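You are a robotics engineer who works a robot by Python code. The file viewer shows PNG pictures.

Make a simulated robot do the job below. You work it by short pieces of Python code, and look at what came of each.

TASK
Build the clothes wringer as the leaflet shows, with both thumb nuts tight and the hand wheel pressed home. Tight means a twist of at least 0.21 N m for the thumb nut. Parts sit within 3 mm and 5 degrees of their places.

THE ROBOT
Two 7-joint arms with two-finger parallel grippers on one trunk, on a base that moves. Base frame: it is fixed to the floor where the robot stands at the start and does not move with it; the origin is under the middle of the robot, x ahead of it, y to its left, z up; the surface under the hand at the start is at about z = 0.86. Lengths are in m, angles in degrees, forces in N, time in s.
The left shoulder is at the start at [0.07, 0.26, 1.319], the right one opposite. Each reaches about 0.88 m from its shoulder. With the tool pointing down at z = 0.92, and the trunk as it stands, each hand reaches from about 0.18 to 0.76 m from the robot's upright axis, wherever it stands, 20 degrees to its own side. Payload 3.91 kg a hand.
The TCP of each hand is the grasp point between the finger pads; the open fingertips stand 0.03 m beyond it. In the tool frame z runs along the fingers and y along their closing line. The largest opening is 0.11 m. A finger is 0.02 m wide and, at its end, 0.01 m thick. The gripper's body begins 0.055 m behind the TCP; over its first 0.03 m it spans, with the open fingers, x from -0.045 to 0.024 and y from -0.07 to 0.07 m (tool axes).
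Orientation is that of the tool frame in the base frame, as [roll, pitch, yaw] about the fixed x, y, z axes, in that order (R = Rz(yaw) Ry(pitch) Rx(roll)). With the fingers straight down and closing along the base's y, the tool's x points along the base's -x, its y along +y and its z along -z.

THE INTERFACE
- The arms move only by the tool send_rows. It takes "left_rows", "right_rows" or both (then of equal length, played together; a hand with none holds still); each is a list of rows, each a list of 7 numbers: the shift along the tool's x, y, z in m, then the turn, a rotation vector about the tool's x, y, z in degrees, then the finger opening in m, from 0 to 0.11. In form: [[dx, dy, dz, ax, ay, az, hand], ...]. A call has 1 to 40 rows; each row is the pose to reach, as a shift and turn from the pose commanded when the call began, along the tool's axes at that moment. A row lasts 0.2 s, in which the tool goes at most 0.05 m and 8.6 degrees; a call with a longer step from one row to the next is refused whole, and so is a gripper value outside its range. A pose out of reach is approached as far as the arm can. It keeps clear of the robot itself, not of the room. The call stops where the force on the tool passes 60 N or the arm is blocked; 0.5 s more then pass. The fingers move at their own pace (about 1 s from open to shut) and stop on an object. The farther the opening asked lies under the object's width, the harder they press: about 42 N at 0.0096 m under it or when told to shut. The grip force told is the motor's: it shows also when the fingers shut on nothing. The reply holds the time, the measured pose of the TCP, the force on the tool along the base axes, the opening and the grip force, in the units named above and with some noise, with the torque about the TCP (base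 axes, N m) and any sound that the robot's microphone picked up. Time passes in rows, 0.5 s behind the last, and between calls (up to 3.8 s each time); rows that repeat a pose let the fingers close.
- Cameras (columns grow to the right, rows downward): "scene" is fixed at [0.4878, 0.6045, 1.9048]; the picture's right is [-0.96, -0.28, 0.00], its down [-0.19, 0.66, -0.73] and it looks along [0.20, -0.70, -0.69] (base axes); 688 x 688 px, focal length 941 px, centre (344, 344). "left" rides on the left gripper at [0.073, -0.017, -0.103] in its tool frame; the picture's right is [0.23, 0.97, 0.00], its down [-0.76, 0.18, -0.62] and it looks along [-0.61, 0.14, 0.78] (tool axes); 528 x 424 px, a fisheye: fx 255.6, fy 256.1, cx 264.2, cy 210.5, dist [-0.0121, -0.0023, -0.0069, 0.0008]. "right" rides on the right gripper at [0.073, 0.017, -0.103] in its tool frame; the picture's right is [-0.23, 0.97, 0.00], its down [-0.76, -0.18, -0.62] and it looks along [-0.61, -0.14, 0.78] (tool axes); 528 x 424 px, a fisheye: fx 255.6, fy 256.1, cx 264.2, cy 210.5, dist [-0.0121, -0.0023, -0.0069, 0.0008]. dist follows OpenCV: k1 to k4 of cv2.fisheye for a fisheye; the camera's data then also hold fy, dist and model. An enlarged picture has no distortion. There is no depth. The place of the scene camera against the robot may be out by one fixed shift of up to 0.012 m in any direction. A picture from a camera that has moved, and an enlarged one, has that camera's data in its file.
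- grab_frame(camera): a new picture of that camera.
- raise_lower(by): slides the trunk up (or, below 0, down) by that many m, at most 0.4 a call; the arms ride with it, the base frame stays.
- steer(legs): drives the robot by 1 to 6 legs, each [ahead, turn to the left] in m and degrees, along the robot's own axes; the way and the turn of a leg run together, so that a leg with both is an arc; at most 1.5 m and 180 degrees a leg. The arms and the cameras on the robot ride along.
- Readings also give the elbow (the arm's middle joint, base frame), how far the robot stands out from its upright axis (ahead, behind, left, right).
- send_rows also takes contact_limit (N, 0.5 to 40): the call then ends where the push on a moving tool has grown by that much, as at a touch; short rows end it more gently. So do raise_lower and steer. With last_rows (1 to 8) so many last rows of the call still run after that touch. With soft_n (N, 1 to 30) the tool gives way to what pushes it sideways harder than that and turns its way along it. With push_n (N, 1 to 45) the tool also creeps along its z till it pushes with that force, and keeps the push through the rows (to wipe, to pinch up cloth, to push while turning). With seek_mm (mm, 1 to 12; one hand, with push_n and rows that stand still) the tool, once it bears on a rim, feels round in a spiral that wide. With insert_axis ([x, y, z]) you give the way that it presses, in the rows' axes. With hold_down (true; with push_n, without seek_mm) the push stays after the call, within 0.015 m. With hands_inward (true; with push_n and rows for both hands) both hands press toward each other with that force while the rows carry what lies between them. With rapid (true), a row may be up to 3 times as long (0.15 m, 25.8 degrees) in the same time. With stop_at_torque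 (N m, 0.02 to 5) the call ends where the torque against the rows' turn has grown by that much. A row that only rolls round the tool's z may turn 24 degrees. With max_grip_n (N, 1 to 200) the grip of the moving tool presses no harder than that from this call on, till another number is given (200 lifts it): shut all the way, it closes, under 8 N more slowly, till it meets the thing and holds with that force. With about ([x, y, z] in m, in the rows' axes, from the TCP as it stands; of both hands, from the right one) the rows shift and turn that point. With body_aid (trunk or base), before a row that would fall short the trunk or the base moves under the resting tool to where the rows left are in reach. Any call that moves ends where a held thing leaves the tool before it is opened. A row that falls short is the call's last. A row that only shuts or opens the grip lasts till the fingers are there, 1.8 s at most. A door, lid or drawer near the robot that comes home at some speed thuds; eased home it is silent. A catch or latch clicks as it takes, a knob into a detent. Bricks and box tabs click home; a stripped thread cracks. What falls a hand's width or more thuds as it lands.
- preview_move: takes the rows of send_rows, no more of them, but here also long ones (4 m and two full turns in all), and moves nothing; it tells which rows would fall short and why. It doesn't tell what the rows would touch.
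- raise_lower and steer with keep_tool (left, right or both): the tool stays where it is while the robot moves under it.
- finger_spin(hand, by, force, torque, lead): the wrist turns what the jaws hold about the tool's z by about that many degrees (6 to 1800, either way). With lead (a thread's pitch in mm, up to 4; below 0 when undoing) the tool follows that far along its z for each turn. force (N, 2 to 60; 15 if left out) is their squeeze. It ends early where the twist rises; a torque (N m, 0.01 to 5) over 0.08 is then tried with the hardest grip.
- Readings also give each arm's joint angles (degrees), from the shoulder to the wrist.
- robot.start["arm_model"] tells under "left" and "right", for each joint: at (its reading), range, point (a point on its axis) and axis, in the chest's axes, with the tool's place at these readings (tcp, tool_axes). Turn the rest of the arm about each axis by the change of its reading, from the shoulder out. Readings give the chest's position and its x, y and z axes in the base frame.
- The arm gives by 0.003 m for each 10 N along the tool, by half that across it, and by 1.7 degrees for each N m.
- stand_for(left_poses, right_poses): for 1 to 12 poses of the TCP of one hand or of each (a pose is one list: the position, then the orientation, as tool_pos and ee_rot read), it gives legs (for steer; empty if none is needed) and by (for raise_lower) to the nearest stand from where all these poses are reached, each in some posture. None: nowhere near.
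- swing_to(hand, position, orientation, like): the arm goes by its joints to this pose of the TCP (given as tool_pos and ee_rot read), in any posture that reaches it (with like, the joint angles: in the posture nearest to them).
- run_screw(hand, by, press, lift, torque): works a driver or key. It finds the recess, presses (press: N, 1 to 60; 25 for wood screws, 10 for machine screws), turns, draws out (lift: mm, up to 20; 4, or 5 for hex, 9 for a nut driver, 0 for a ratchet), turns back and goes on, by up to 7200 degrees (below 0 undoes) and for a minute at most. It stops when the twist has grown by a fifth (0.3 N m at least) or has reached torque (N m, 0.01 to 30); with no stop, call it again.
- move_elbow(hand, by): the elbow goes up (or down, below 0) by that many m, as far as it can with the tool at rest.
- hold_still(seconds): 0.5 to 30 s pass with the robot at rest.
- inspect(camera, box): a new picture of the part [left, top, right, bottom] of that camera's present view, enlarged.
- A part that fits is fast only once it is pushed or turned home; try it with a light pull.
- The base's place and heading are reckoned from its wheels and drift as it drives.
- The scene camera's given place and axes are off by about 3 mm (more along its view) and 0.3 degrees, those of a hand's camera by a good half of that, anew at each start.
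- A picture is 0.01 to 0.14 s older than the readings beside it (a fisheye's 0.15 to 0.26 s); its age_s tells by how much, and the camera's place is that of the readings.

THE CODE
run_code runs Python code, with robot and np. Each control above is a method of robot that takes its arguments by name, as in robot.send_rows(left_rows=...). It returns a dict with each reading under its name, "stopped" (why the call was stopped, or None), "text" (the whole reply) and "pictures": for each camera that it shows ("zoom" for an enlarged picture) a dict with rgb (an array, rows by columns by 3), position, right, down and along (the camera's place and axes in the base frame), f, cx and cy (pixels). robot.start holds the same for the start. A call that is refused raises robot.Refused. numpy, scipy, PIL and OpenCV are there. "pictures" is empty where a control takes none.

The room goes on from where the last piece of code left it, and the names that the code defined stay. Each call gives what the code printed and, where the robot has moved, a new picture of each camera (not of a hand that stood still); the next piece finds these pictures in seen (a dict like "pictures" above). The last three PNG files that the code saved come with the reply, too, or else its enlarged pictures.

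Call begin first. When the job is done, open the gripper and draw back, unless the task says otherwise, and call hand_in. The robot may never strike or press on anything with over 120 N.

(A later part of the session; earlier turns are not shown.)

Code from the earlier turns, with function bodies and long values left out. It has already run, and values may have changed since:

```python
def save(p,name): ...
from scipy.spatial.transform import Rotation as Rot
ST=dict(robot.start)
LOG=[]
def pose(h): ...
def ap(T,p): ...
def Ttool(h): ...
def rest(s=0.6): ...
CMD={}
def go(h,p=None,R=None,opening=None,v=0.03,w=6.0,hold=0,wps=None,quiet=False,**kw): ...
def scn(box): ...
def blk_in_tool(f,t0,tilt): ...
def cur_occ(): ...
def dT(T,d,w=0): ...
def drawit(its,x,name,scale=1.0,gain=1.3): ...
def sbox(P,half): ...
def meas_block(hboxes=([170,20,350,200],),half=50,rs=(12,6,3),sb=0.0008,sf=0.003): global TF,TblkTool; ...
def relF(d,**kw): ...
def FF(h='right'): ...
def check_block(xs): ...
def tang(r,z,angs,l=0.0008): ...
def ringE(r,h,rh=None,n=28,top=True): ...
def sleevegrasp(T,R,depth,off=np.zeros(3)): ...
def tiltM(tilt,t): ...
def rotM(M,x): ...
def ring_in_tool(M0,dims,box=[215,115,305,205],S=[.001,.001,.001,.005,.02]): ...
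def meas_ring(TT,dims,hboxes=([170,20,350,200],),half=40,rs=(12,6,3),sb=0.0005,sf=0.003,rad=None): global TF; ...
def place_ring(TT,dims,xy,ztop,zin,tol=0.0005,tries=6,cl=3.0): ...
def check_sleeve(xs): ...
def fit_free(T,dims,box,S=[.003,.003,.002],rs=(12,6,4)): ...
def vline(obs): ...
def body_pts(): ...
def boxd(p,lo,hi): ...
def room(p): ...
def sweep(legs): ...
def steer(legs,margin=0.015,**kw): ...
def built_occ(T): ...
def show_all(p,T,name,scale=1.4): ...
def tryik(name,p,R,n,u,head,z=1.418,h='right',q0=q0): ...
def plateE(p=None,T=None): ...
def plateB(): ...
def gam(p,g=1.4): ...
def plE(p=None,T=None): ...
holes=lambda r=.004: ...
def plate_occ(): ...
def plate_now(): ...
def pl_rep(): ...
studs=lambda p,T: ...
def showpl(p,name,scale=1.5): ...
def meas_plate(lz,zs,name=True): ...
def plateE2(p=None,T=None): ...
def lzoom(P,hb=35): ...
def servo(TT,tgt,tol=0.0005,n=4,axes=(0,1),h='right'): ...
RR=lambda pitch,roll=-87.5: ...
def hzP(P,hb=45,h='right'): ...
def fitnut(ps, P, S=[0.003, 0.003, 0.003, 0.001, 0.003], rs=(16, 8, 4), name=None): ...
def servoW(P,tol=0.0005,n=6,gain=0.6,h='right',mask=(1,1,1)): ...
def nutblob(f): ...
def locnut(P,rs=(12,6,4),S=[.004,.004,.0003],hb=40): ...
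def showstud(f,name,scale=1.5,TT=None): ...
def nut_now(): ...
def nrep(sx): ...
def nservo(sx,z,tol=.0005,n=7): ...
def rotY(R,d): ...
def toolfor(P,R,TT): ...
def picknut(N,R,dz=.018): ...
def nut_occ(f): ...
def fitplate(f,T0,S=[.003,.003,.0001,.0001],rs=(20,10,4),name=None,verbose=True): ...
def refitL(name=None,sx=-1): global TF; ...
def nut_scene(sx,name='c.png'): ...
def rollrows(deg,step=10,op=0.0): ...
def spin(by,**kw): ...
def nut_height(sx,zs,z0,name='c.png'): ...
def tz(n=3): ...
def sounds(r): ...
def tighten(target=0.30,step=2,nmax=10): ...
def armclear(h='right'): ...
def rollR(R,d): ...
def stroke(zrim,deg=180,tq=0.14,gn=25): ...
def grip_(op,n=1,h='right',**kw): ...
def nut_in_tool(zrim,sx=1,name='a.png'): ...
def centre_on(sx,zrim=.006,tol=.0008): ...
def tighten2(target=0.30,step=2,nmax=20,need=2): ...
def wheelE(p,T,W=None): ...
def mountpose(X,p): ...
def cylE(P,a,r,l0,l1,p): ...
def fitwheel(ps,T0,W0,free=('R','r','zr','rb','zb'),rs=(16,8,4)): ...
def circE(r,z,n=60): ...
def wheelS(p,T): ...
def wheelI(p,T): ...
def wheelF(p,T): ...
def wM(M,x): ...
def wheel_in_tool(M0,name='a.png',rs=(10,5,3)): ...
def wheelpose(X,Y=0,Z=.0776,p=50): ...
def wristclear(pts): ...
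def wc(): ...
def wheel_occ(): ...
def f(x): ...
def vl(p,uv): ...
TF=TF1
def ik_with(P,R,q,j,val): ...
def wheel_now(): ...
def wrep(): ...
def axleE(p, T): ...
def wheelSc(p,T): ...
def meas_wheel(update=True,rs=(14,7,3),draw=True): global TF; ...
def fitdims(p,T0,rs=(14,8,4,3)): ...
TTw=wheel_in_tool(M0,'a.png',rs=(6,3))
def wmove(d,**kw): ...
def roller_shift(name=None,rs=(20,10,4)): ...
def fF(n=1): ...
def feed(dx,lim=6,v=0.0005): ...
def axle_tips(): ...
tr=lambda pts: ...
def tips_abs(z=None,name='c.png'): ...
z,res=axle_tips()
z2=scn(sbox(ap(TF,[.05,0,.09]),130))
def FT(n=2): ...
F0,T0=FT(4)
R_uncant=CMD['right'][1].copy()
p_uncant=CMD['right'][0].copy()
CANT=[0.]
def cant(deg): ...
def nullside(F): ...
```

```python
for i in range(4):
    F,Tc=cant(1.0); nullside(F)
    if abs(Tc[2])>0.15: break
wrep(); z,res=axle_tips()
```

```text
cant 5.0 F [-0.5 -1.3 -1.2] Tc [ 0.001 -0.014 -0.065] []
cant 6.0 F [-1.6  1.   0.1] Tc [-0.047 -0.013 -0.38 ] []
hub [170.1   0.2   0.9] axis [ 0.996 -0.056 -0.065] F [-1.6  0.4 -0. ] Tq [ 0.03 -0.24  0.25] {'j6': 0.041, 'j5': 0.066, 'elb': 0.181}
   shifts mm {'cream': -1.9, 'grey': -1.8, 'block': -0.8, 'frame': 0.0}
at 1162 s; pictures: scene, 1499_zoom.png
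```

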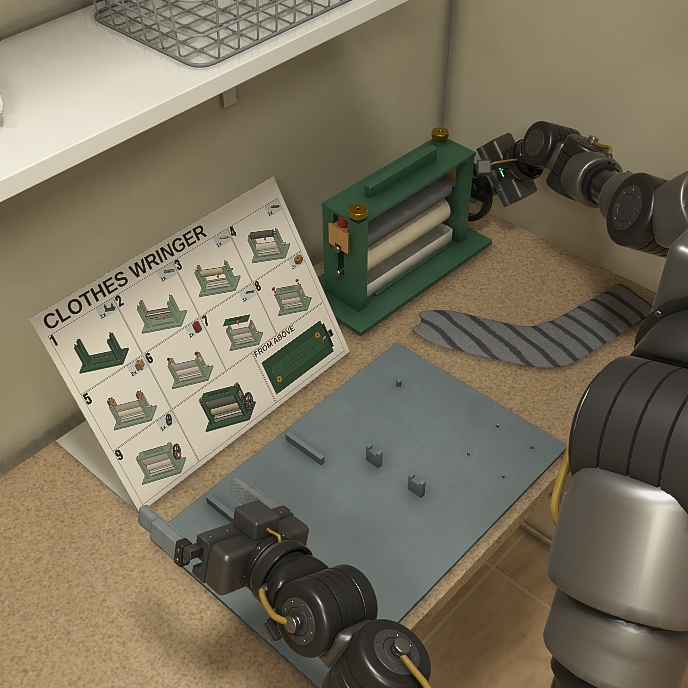

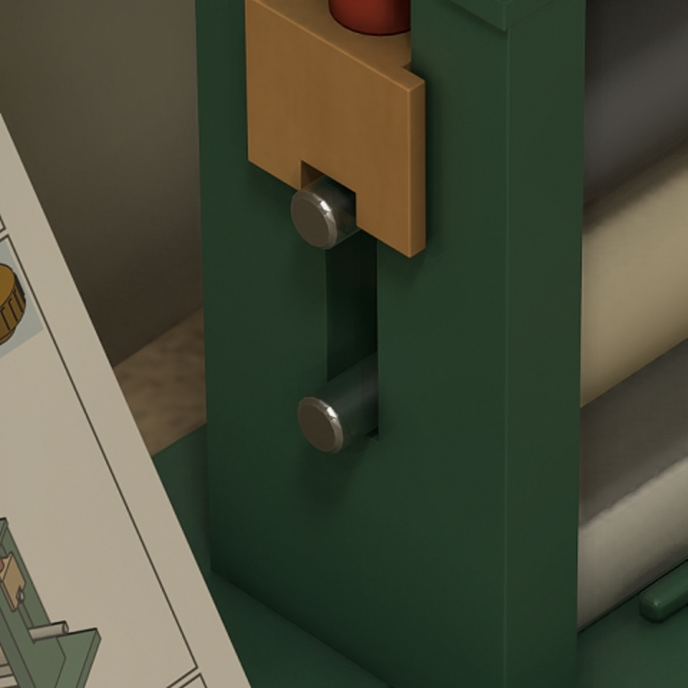

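```python
def pullstep(dx=.001):
    r=wmove([dx,0,0],v=.0005); F,Tc=FT(2); M=wheel_now()
    print('F',F.round(1),'Tc',(Tc-T0).round(2),'hubX',round(M[0,3]*1000,1),sounds(r)); z,res=axle_tips(); return F,res,z
for i in range(6):
    F,res,z=pullstep()
    if res['cream']>-1.2 or F[0]<-13: break
save(z,'a.png')
```

```text
F [-3.1  0.4  0.5] Tc [-0.07 -0.01 -0.34] hubX 170.3 []
   shifts mm {'cream': -1.9, 'grey': -1.8, 'block': -1.0, 'frame': 0.0}
F [-3.2  0.2  0.5] Tc [-0.05  0.02 -0.36] hubX 170.4 []
   shifts mm {'cream': -1.9, 'grey': -1.8, 'block': -0.8, 'frame': 0.0}
F [-4.6  0.1  0.8] Tc [ 0.01 -0.03 -0.3 ] hubX 170.4 []
   shifts mm {'cream': -1.9, 'grey': -1.8, 'block': -0.8, 'frame': 0.0}
F [-6.8 -0.1  1.2] Tc [-0.03 -0.03 -0.27] hubX 169.5 []
   shifts mm {'cream': -1.9, 'grey': -1.8, 'block': -0.8, 'frame': 0.0}
F [-7.3  1.2  1.1] Tc [-0.01 -0.01 -0.25] hubX 169.7 []
   shifts mm {'cream': -1.8, 'grey': -1.7, 'block': -0.8, 'frame': 0.0}
F [-8.4 -0.5  1.3] Tc [-0.03 -0.04 -0.19] hubX 169.9 []
   shifts mm {'cream': -1.8, 'grey': -1.6, 'block': -0.8, 'frame': 0.0}
at 1172 s; pictures: scene, a.png
```

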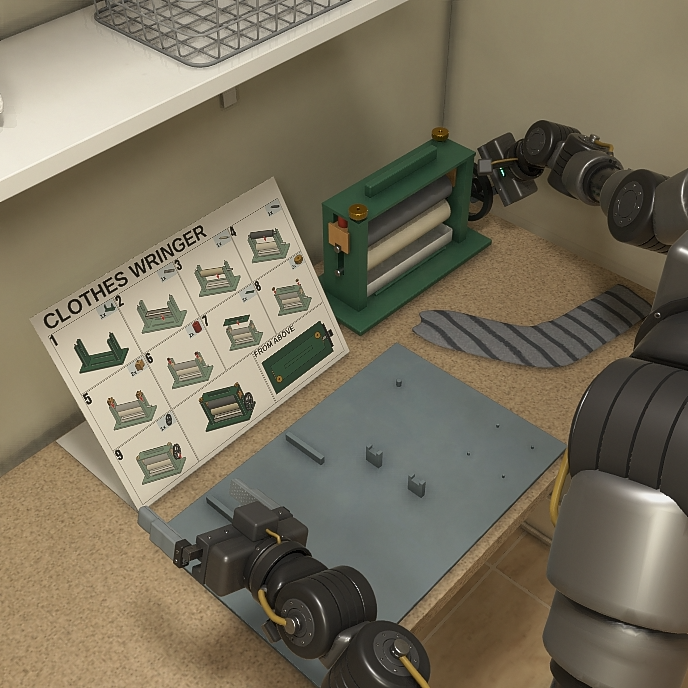

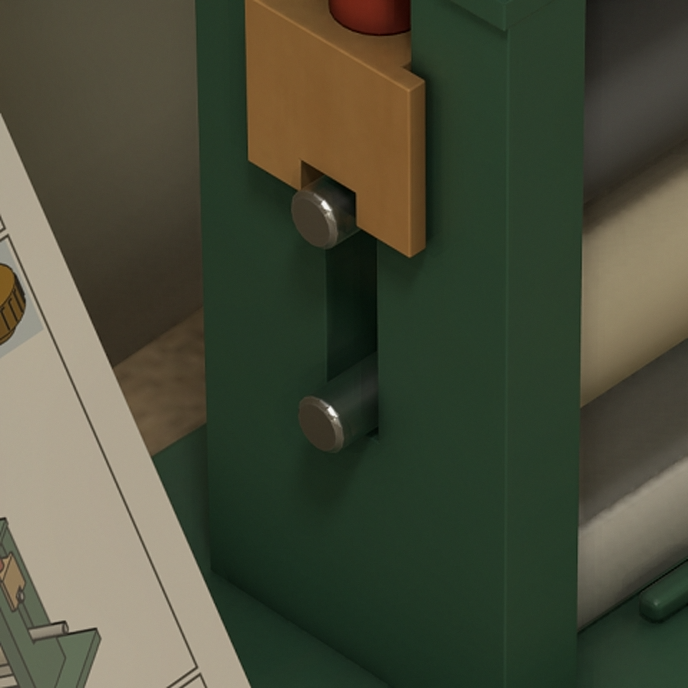

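```python
cant(0.4)
for i in range(4):
    F,res,z=pullstep(.0008)
    if res['cream']>-0.3 or F[0]<-13: break
save(z,'a.png')
```

```text
cant 6.4 F [-7.4  1.   1.5] Tc [-0.047  0.001 -0.264] []
F [-7.6  1.2  1.5] Tc [-0.05 -0.02 -0.2 ] hubX 170.7 []
   shifts mm {'cream': -1.8, 'grey': -1.6, 'block': -0.8, 'frame': 0.0}
F [-8.4  2.5 -0.3] Tc [-0.02  0.   -0.16] hubX 171.1 []
   shifts mm {'cream': -1.6, 'grey': -1.6, 'block': -0.8, 'frame': 0.0}
F [-9.5  1.3  1.5] Tc [-0.02 -0.01 -0.14] hubX 171.7 []
   shifts mm {'cream': -1.6, 'grey': -1.5, 'block': -0.8, 'frame': 0.0}
F [-9.2  0.7 -0.2] Tc [ 0.01 -0.01 -0.09] hubX 172.0 []
   shifts mm {'cream': -1.5, 'grey': -1.4, 'block': -0.8, 'frame': 0.0}
at 1180 s; pictures: scene, a.png
```

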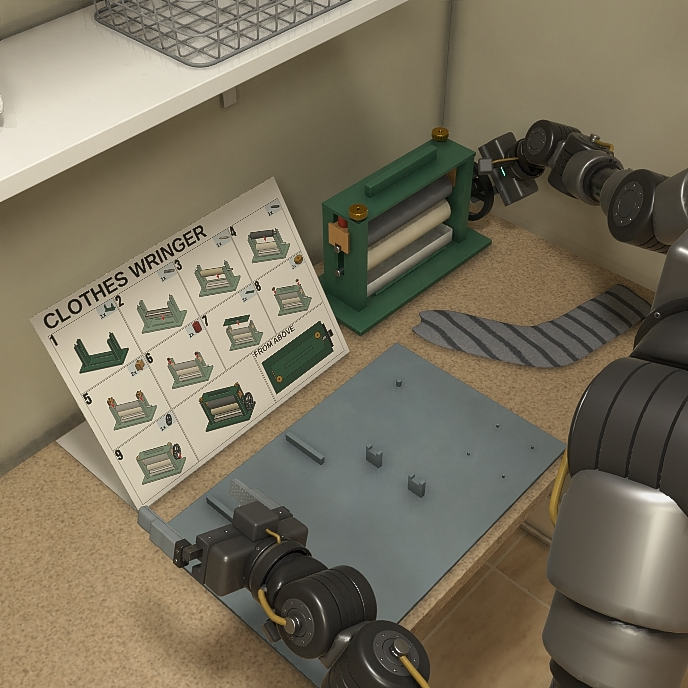

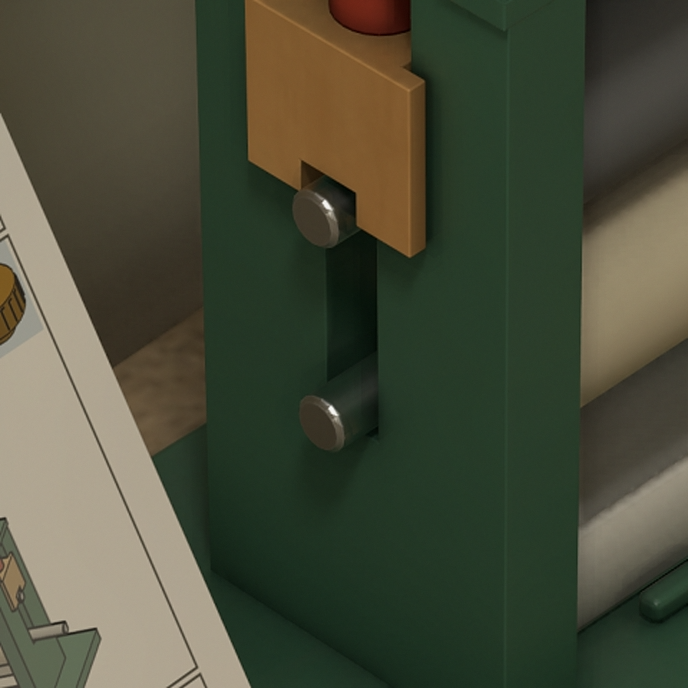

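```python
for i in range(5):
    F,Tc=FT(2)
    if abs((Tc-T0)[2])<0.22: cant(0.6)
    F,res,z=pullstep(.0008)
    if res['cream']>-0.3 or F[0]<-14 or abs(res['frame'])>0.3: break
save(z,'a.png'); wrep()
```

```text
cant 7.0 F [-6.5  0.  -0.1] Tc [-0.027  0.005 -0.133] []
F [-5.  -1.8 -0.8] Tc [-0.   -0.01 -0.07] hubX 181.2 []
   shifts mm {'cream': -1.5, 'grey': -1.3, 'block': -0.8, 'frame': 0.0}
cant 7.6 F [ 0.8 -1.4 -1.7] Tc [ 0.005  0.013 -0.029] []
F [ 0.3 -1.5 -1.6] Tc [ 0.01 -0.01 -0.02] hubX 179.5 []
   shifts mm {'cream': -1.5, 'grey': -1.3, 'block': -0.8, 'frame': 0.0}
cant 8.2 F [ 0.1 -1.2 -1. ] Tc [-0.017  0.033 -0.015] []
F [-1.3 -2.2 -2. ] Tc [ 0.03 -0.   -0.05] hubX 180.7 []
   shifts mm {'cream': -1.5, 'grey': -1.3, 'block': -0.8, 'frame': 0.0}
cant 8.799999999999999 F [-0.2 -2.6 -3. ] Tc [ 0.003  0.006 -0.045] []
F [-0.2 -1.  -0.8] Tc [ 0.01  0.01 -0.02] hubX 181.1 []
   shifts mm {'cream': -1.3, 'grey': -1.2, 'block': -0.8, 'frame': 0.0}
cant 9.399999999999999 F [-0.2 -1.9 -2.5] Tc [-0.006 -0.019 -0.002] []
F [ 0.5 -2.3 -2.8] Tc [ 0.01  0.02 -0.01] hubX 181.1 []
   shifts mm {'cream': -1.3, 'grey': -1.2, 'block': -0.8, 'frame': 0.0}
hub [181.1  -1.2   2.1] axis [ 0.989 -0.104 -0.108] F [-0.5 -1.4 -3.4] Tq [-0.07 -0.04  0.08] {'j6': 0.031, 'j5': 0.058, 'elb': 0.175}
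at 1203 s; pictures: scene, right, a.png
```

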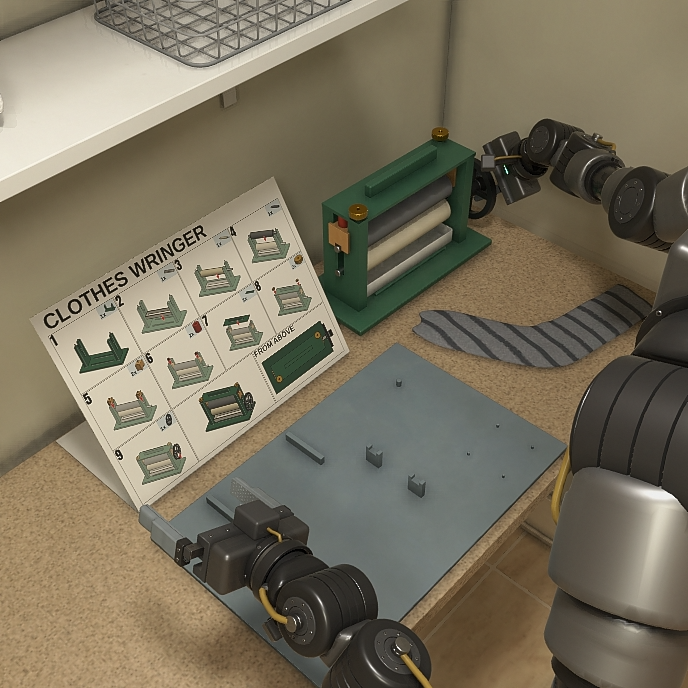

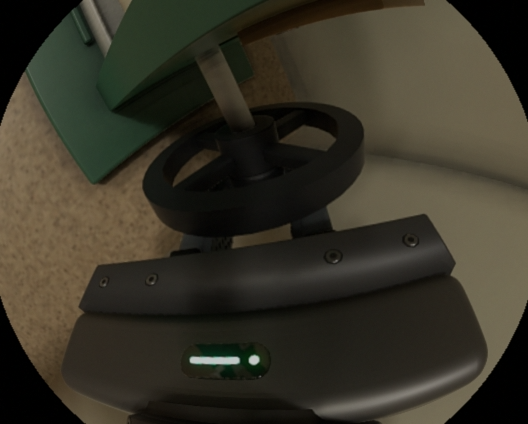

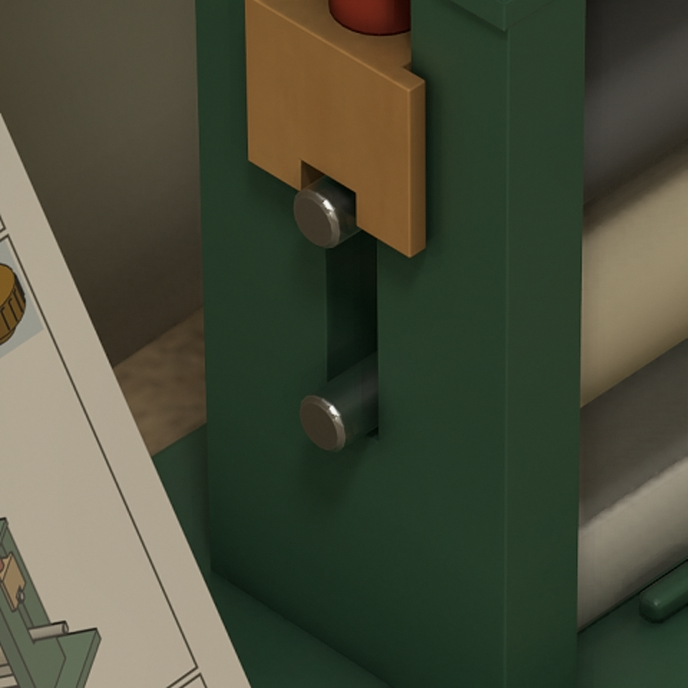

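```python
p,R=CMD['right']; T=np.eye(4); T[:3,:3]=R; T[:3,3]=p
c=ap(T@TTw,[0,0,.0]); print(ap(np.linalg.inv(TF),c).round(4), ap(np.linalg.inv(TF),p_uncant+R_uncant@TTw[:3,3]).round(4))
c0=p_uncant+R_uncant@TTw[:3,3]; dX=(c-c0)@TF[:3,0]
r=go('right',p_uncant+TF[:3,0]*dX,R_uncant,w=1.2,v=.001,quiet=True,contact_limit=8); CANT[0]=0
print(FT(2)); wrep()
```

```text
[ 0.1831 -0.0007  0.0791] [ 0.1698 -0.0012  0.0787]
(array([ 0.1074,  0.0028, -1.32  ]), array([-0.0015, -0.0084,  0.0042]))
hub [182.9   0.3   1.9] axis [ 1.     0.007 -0.002] F [-0.1  1.1 -1. ] Tq [-0.02 -0.02  0.02] {'j6': 0.028, 'j5': 0.051, 'elb': 0.165}
at 1206 s; pictures: scene, right
```

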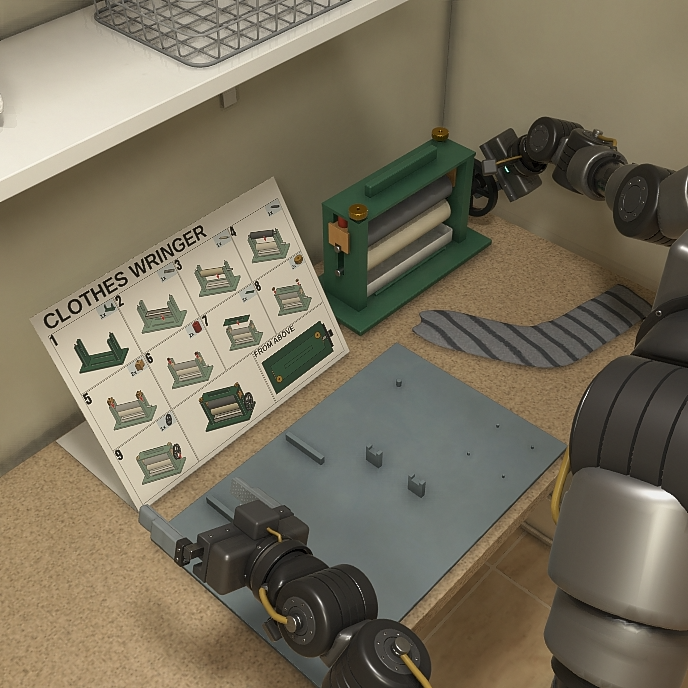

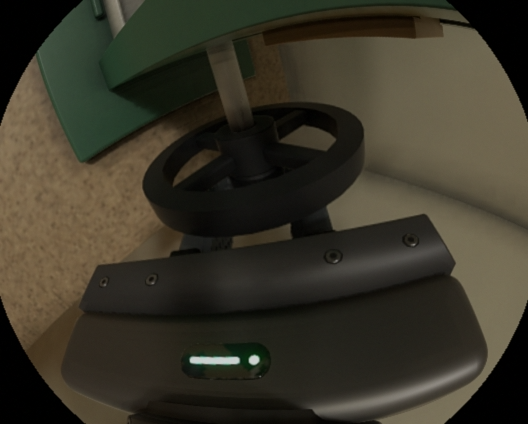

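```python
for i in range(6):
    r=feed(-.0022,lim=3)
    if r['stopped'] or (TF[:3,:3].T@np.array(ST['right_mean force']))[0]>3: break
z,res=axle_tips()
```

```text
F [ 0.6 -1.  -1.9]  []
hub [180.    0.5   1.4] axis [1.    0.007 0.   ] F [-0.8 -2.  -2.1] Tq [ 0.   -0.07  0.05] {'j6': 0.031, 'j5': 0.053, 'elb': 0.167}
F [ 0.5 -0.7 -0.6]  []
hub [177.4   0.1  -0. ] axis [1.    0.007 0.   ] F [ 0.5 -0.9 -1.1] Tq [-0.05  0.01  0.05] {'j6': 0.034, 'j5': 0.056, 'elb': 0.169}
F [ 1.  -0.6 -0.5]  []
hub [175.7  -0.9   1.8] axis [1.    0.005 0.   ] F [ 0.4 -0.6  0.2] Tq [-0.02 -0.    0.01] {'j6': 0.035, 'j5': 0.058, 'elb': 0.171}
F [ 0.4 -0.9  0.6]  []
hub [172.9   0.2   1.4] axis [1.    0.007 0.   ] F [ 0.4 -0.9  0.3] Tq [-0.01  0.02  0.03] {'j6': 0.038, 'j5': 0.06, 'elb': 0.173}
F [ 0.5  0.7 -1.2]  []
hub [170.5  -1.5   0.6] axis [1.    0.005 0.   ] F [ 0.6  1.  -1.4] Tq [ 0.03 -0.07 -0.03] {'j6': 0.039, 'j5': 0.062, 'elb': 0.175}
F [ 0.   0.8 -0.3]  []
hub [169.9  -1.6   0.4] axis [ 1.     0.005 -0.002] F [ 1.   0.5 -1.3] Tq [-0.02 -0.01 -0.02] {'j6': 0.042, 'j5': 0.065, 'elb': 0.177}
   shifts mm {'cream': -1.3, 'grey': -1.2, 'block': -0.8, 'frame': 0.0}
at 1220 s; pictures: scene, right, 1620_zoom.png
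```

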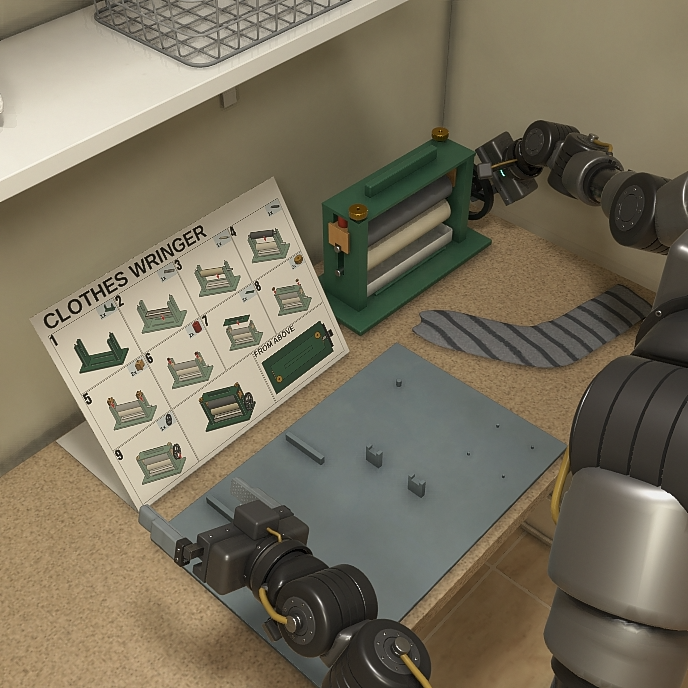

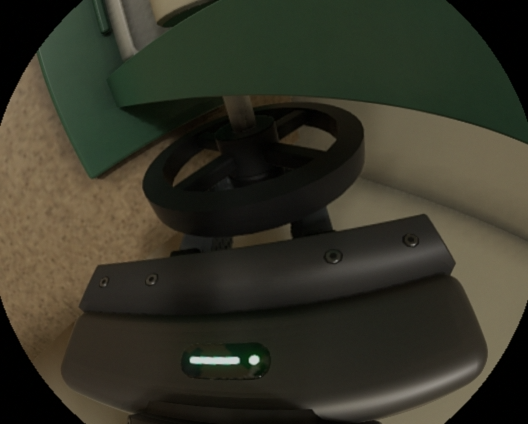

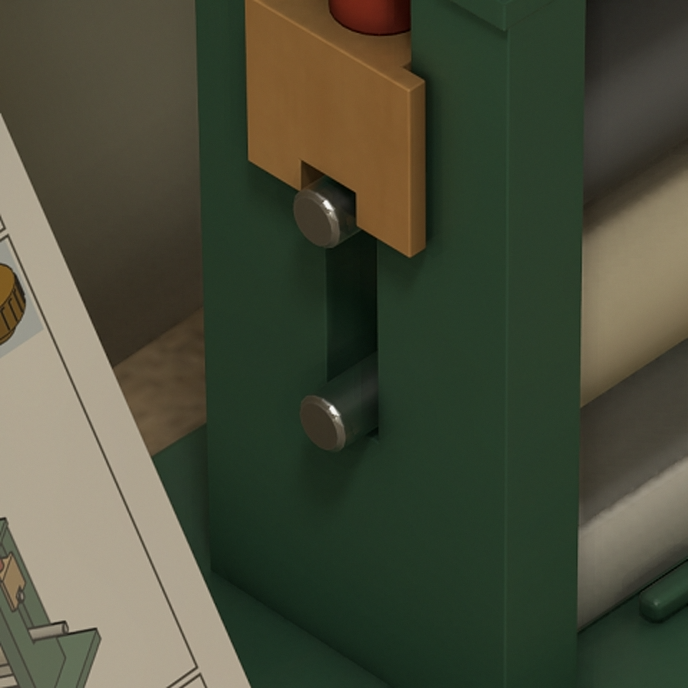

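```python
R_uncant=CMD['right'][1].copy(); p_uncant=CMD['right'][0].copy(); CANT=[0.]
for d in(-1.5,-1.,-1,-.7,-.7,-.6,-.5,-.5,-.5):
    F,Tc=cant(d); nullside(F)
    if abs(Tc[2])>0.15: break
wrep()
```

```text
cant -1.5 F [0.3 0.4 0.8] Tc [0.022 0.028 0.001] []
cant -2.5 F [ 0.2  0.5 -0.7] Tc [ 0.001 -0.004 -0.022] []
cant -3.5 F [-0.3 -1.  -2.3] Tc [ 0.009 -0.014  0.046] []
cant -4.2 F [-1.1 -1.3 -4.8] Tc [-0.029  0.012  0.135] []
cant -4.9 F [-2.8 -2.3 -3.3] Tc [-0.033  0.006  0.296] []
hub [169.5  -0.3   1. ] axis [0.996 0.066 0.059] F [-2.  -1.8 -2.2] Tq [-0.02  0.23 -0.13] {'j6': 0.042, 'j5': 0.062, 'elb': 0.173}
at 1231 s; pictures: scene, right
```

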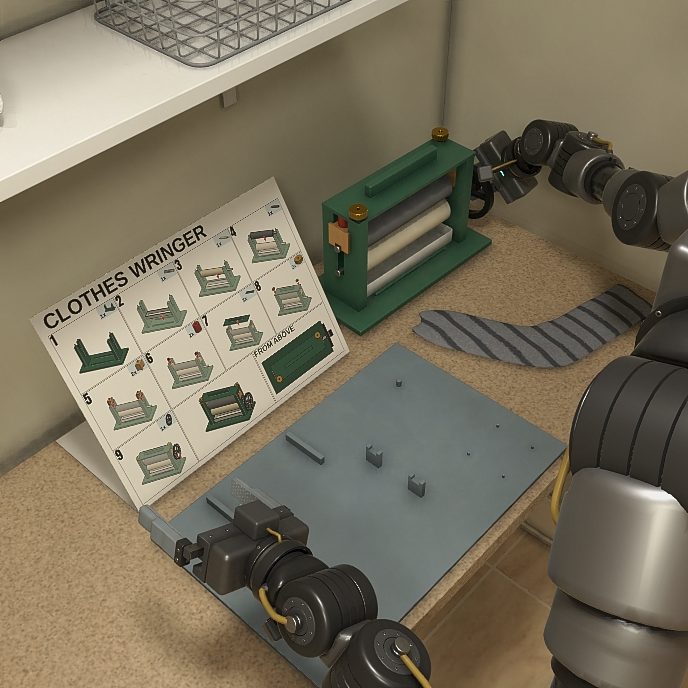

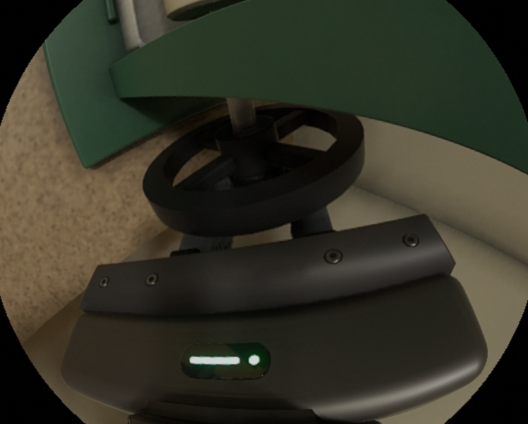

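```python
PUL=0
for dx in(.003,.0015,.001,.001,.001,.001):
    F,res,z=pullstep(dx); PUL+=dx
    if res['cream']>-0.2 or F[0]<-13.5 or abs(res['frame'])>0.3 or wheel_now()[0,3]>.174: break
save(z,'a.png'); wrep(); print(PUL)
```

```text
F [-5.2  1.6  0.9] Tc [-0.03  0.    0.21] hubX 169.7 []
   shifts mm {'cream': -1.3, 'grey': -1.1, 'block': -0.8, 'frame': 0.0}
F [-6.9  1.4 -0.7] Tc [-0.04 -0.    0.21] hubX 169.9 []
   shifts mm {'cream': -1.3, 'grey': -1.1, 'block': -0.8, 'frame': 0.0}
F [-6.6  1.5 -0.7] Tc [-0.02 -0.01  0.19] hubX 169.9 []
   shifts mm {'cream': -1.3, 'grey': -1.1, 'block': -0.8, 'frame': 0.0}
F [-9.   0.9  0.8] Tc [-0.02 -0.03  0.2 ] hubX 170.2 []
   shifts mm {'cream': -1.3, 'grey': -1.1, 'block': -0.8, 'frame': 0.0}
F [-9.8 -0.1 -0.3] Tc [-0.03 -0.03  0.21] hubX 170.8 []
   shifts mm {'cream': -1.1, 'grey': -1.1, 'block': -0.8, 'frame': 0.0}
F [-10.8   1.   -0.3] Tc [-0.02 -0.03  0.16] hubX 171.2 []
   shifts mm {'cream': -1.1, 'grey': -1.1, 'block': -0.8, 'frame': 0.0}
hub [171.2  -0.7   1.4] axis [0.996 0.073 0.056] F [-11.5   1.1  -0.6] Tq [ 0.07  0.25 -0.1 ] {'j6': 0.038, 'j5': 0.057, 'elb': 0.169}
0.0085
at 1242 s; pictures: scene, a.png
```

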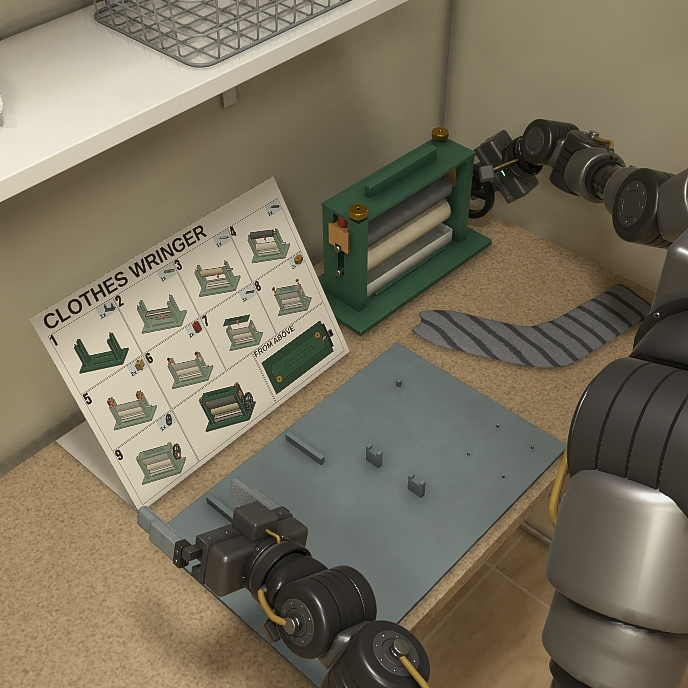

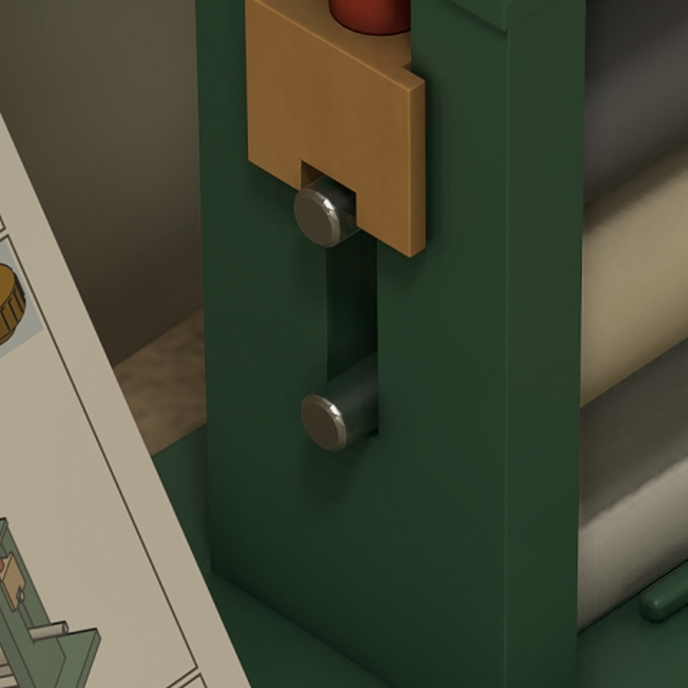

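```python
cant(-0.7)
for dx in(.001,.001,.001):
    F,res,z=pullstep(dx); PUL+=dx
    if res['cream']>-0.3 or F[0]<-13.5 or abs(res['frame'])>0.3 or wheel_now()[0,3]>.175: break
save(z,'a.png'); wrep(); print(PUL)
```

```text
cant -5.6000000000000005 F [-9.8 -0.3  0.1] Tc [-0.031 -0.015  0.184] []
F [-10.4  -1.1   0.3] Tc [-0.04 -0.    0.15] hubX 172.4 []
   shifts mm {'cream': -0.6, 'grey': -0.6, 'block': -0.8, 'frame': 0.0}
F [-8.6  0.1  0.3] Tc [-0.03 -0.    0.08] hubX 176.2 []
   shifts mm {'cream': 1.8, 'grey': 1.8, 'block': -0.8, 'frame': 0.0}
hub [176.2  -0.3   0.9] axis [0.994 0.082 0.068] F [-8.2  1.7  0.9] Tq [0.01 0.17 0.02] {'j6': 0.035, 'j5': 0.055, 'elb': 0.166}
0.010500000000000002
at 1248 s; pictures: scene, right, a.png
```

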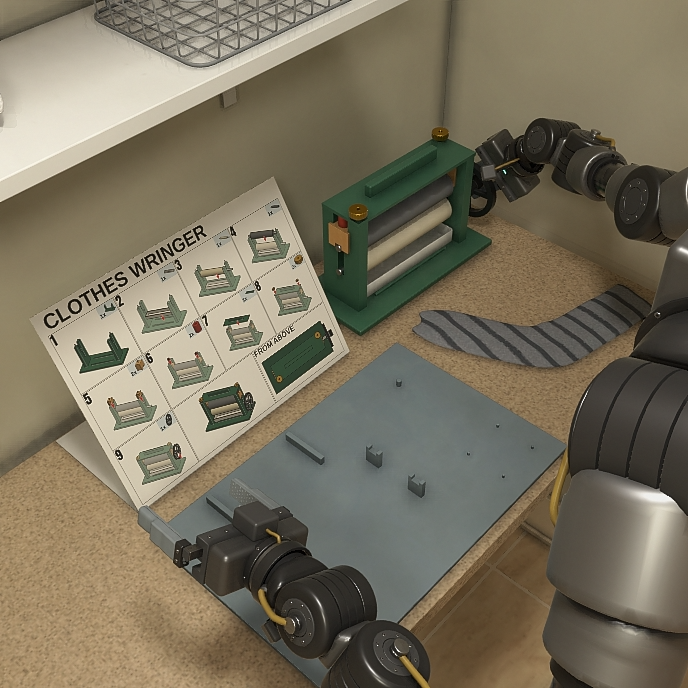

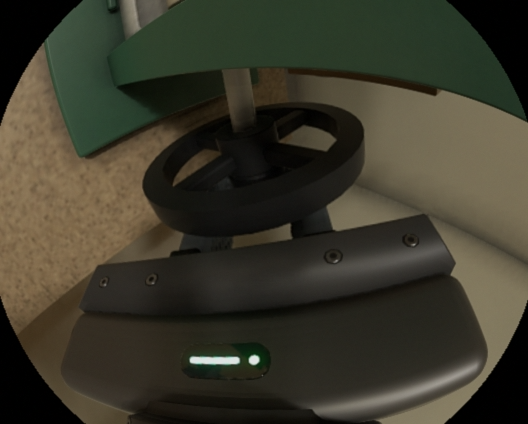

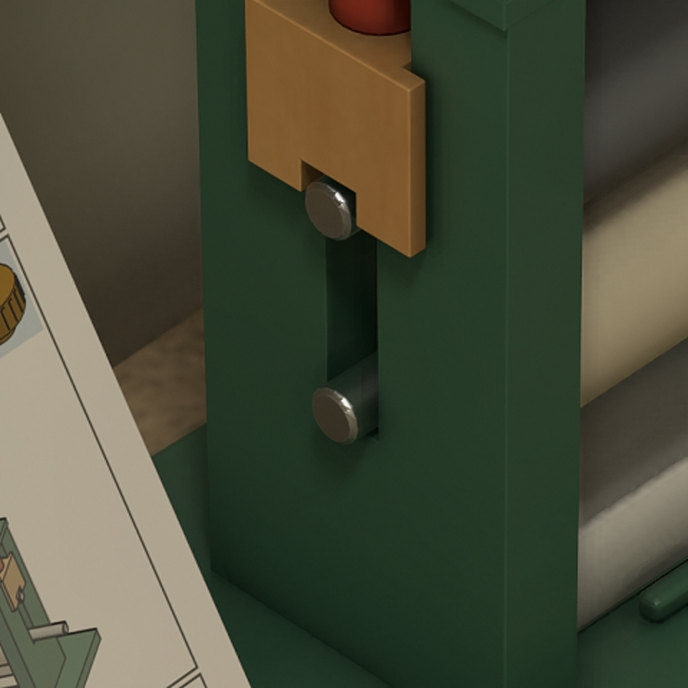

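```python
wmove([-.005,0,0],v=.002); print(FT(2))
p,R=CMD['right']; T=np.eye(4); T[:3,:3]=R; T[:3,3]=p
c=ap(T@TTw,[0,0,.0]); c0=p_uncant+R_uncant@TTw[:3,3]; dX=(c-c0)@TF[:3,0]; print(dX)
r=go('right',p_uncant+TF[:3,0]*dX,R_uncant,w=1.0,v=.001,quiet=True,contact_limit=8); CANT[0]=0
print(FT(2)); wrep(); z,res=axle_tips(); tips_abs()
```

```text
(array([2.8741, 2.1944, 1.3552]), array([-0.0125,  0.0233,  0.0828]))
0.005531556698228769
(array([0.3585, 3.4731, 0.9601]), array([ 0.0086,  0.0247, -0.0042]))
hub [173.4  -0.7   0.7] axis [1.    0.009 0.   ] F [0.1 4.3 0.6] Tq [ 0.03  0.04 -0.07] {'j6': 0.037, 'j5': 0.06, 'elb': 0.173}
   shifts mm {'cream': 1.8, 'grey': 1.9, 'block': -0.8, 'frame': 0.0}
frame [ 0.1 -0.3  0.1] left tips {'cream': np.float64(-146.8), 'grey': np.float64(-147.1)}
at 1252 s; pictures: scene, right, c.png
```

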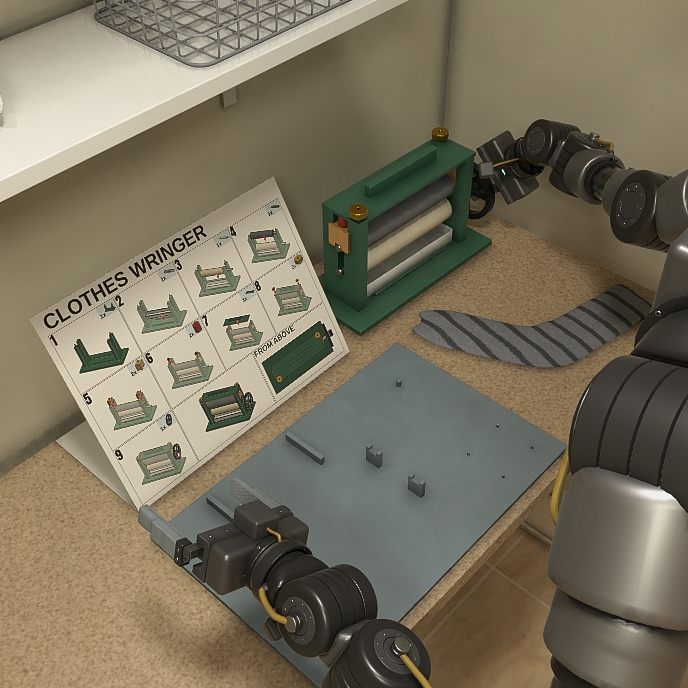

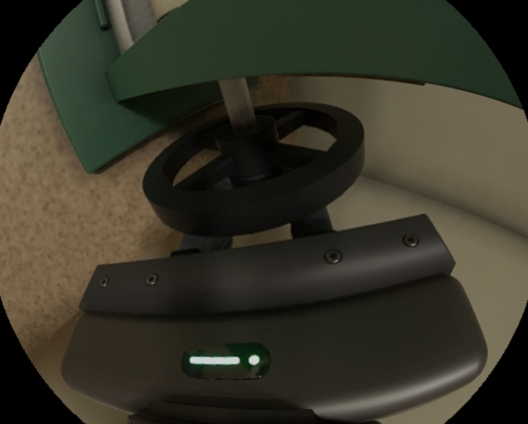

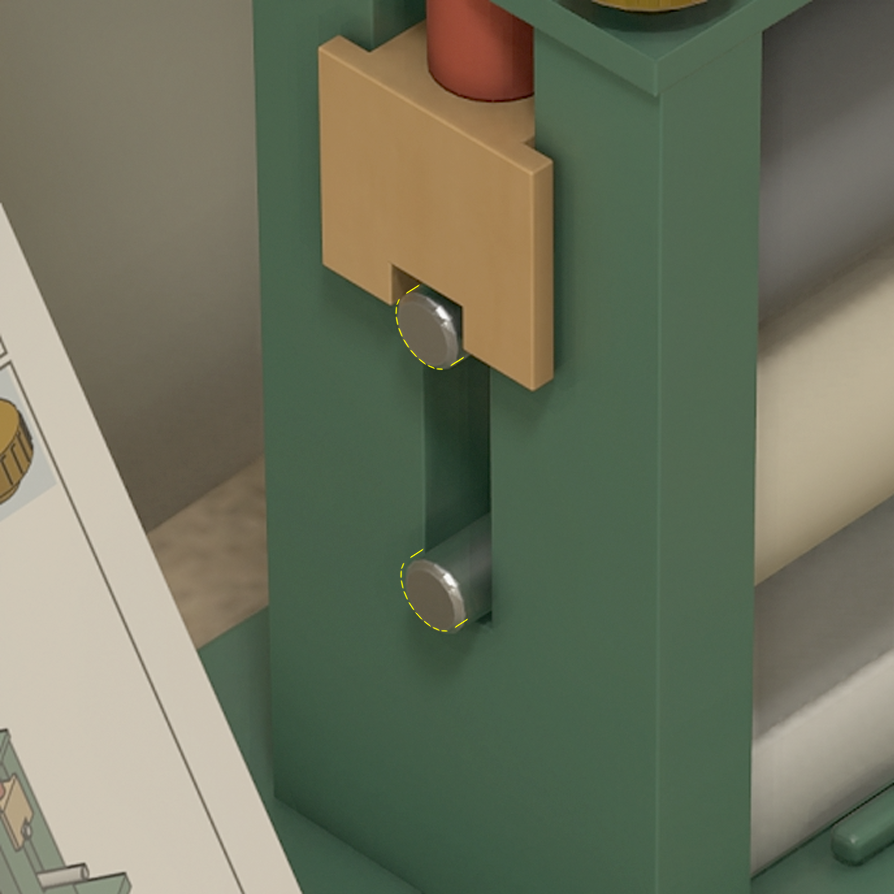

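```python
heard=False
for i in range(6):
    n0=len(LOG); r=feed(-.0015,lim=6)
    s=[l.get('heard') for l in LOG[n0:] if l.get('heard')]
    Fx=(TF[:3,:3].T@np.array(ST['right_mean force']))[0]
    if s: heard=True; print('HEARD',s); break
    if r['stopped'] or Fx>6: break
z,res=axle_tips()
```

```text
F [1.1 0.5 0.7]  []
hub [171.9  -0.4   0.1] axis [1.    0.01  0.004] F [ 1.  -0.1  0.1] Tq [ 0.01  0.   -0.03] {'j6': 0.038, 'j5': 0.06, 'elb': 0.173}
F [ 0.1  0.3 -1.3]  []
hub [171.3  -0.3   2.5] axis [1.    0.01  0.004] F [-0.7  0.3 -1.7] Tq [-0.03 -0.02 -0.02] {'j6': 0.039, 'j5': 0.062, 'elb': 0.175}
F [ 0.3 -1.8 -2.9]  []
hub [171.2  -0.    2.3] axis [1.    0.01  0.007] F [ 1.5 -2.8 -2.5] Tq [-0.09 -0.08  0.01] {'j6': 0.04, 'j5': 0.062, 'elb': 0.174}
F [-0.8  1.  -0.3]  []
hub [168.9  -0.4   2.8] axis [1.    0.014 0.004] F [-1.5  1.6  0.4] Tq [ 0.03  0.01 -0.02] {'j6': 0.042, 'j5': 0.065, 'elb': 0.177}
F [1.6 1.7 0.9]  []
hub [168.8  -0.5   2.8] axis [1.    0.007 0.004] F [2.2 1.4 1.4] Tq [ 0.02  0.03 -0.07] {'j6': 0.043, 'j5': 0.065, 'elb': 0.178}
F [2.6 2.2 1. ]  []
hub [168.2  -1.1   1.6] axis [ 1.     0.007 -0.002] F [2.4 2.5 1.3] Tq [ 0.02  0.15 -0.17] {'j6': 0.043, 'j5': 0.066, 'elb': 0.178}
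HEARD ['snap']
   shifts mm {'cream': 1.8, 'grey': 1.9, 'block': -0.8, 'frame': 0.0}
at 1266 s; pictures: scene, right, 1713_zoom.png
```

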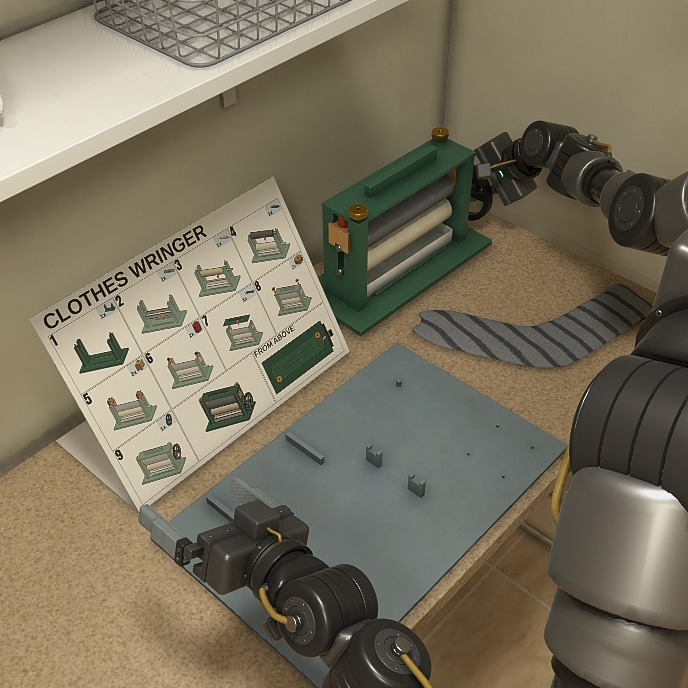

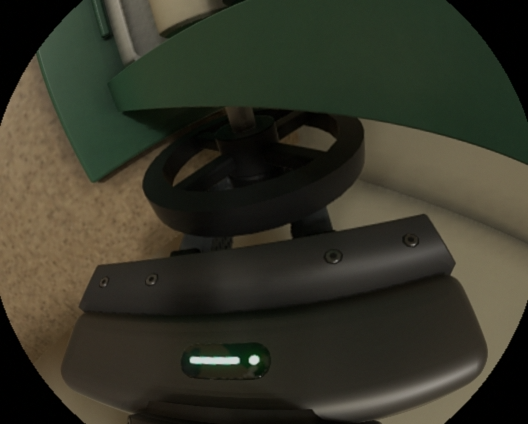

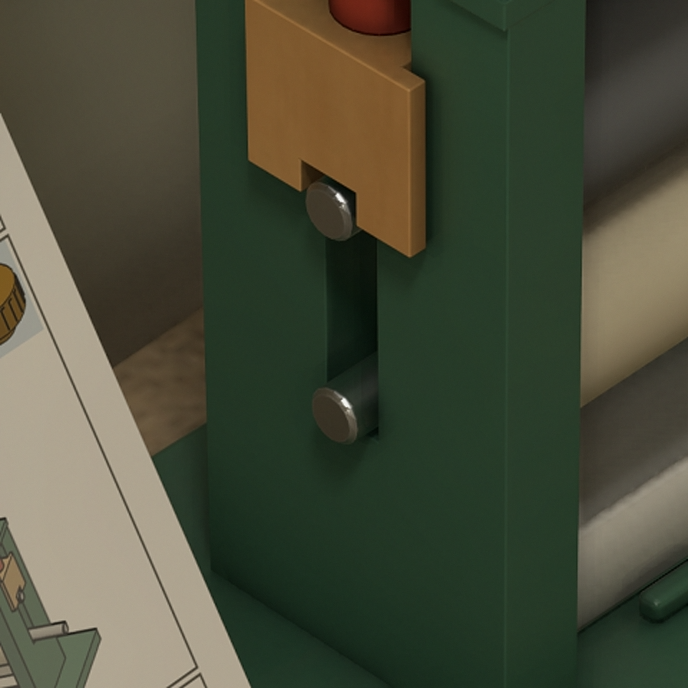

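```python
PR=0
for i in range(7):
    r=wmove([-.001,0,0],v=.0005); PR+=.001; F,Tc=FT(2); M=wheel_now()
    print('F',F.round(1),'Tc',(Tc-T0).round(2),'hubX',round(M[0,3]*1000,1),sounds(r)); z,res=axle_tips()
    if res['cream']<1.4 or F[0]>8.2: break
wrep(); print(PR)
```

```text
F [4.4 2.4 2.7] Tc [ 0.01  0.23 -0.02] hubX 168.2 []
   shifts mm {'cream': 1.8, 'grey': 1.9, 'block': -0.8, 'frame': 0.0}
F [5.7 1.1 1.6] Tc [-0.    0.28  0.01] hubX 168.2 []
   shifts mm {'cream': 1.8, 'grey': 1.9, 'block': -0.8, 'frame': 0.0}
F [7.4 2.5 1.1] Tc [0.01 0.13 0.09] hubX 168.1 []
   shifts mm {'cream': 1.6, 'grey': 1.9, 'block': -0.8, 'frame': 0.0}
F [7.8 1.1 1.2] Tc [0.   0.21 0.1 ] hubX 168.1 []
   shifts mm {'cream': 1.6, 'grey': 1.9, 'block': -0.8, 'frame': 0.0}
F [10.1  1.7  1.2] Tc [ 0.02  0.25 -0.01] hubX 168.0 []
   shifts mm {'cream': 1.6, 'grey': 1.7, 'block': -0.8, 'frame': 0.0}
hub [168.   -1.2   1.6] axis [1.    0.004 0.   ] F [9.2 1.6 1.2] Tq [0.01 0.12 0.03] {'j6': 0.045, 'j5': 0.068, 'elb': 0.18}
0.005
at 1273 s; pictures: scene, 1726_zoom.png, 1730_zoom.png, 1734_zoom.png
```

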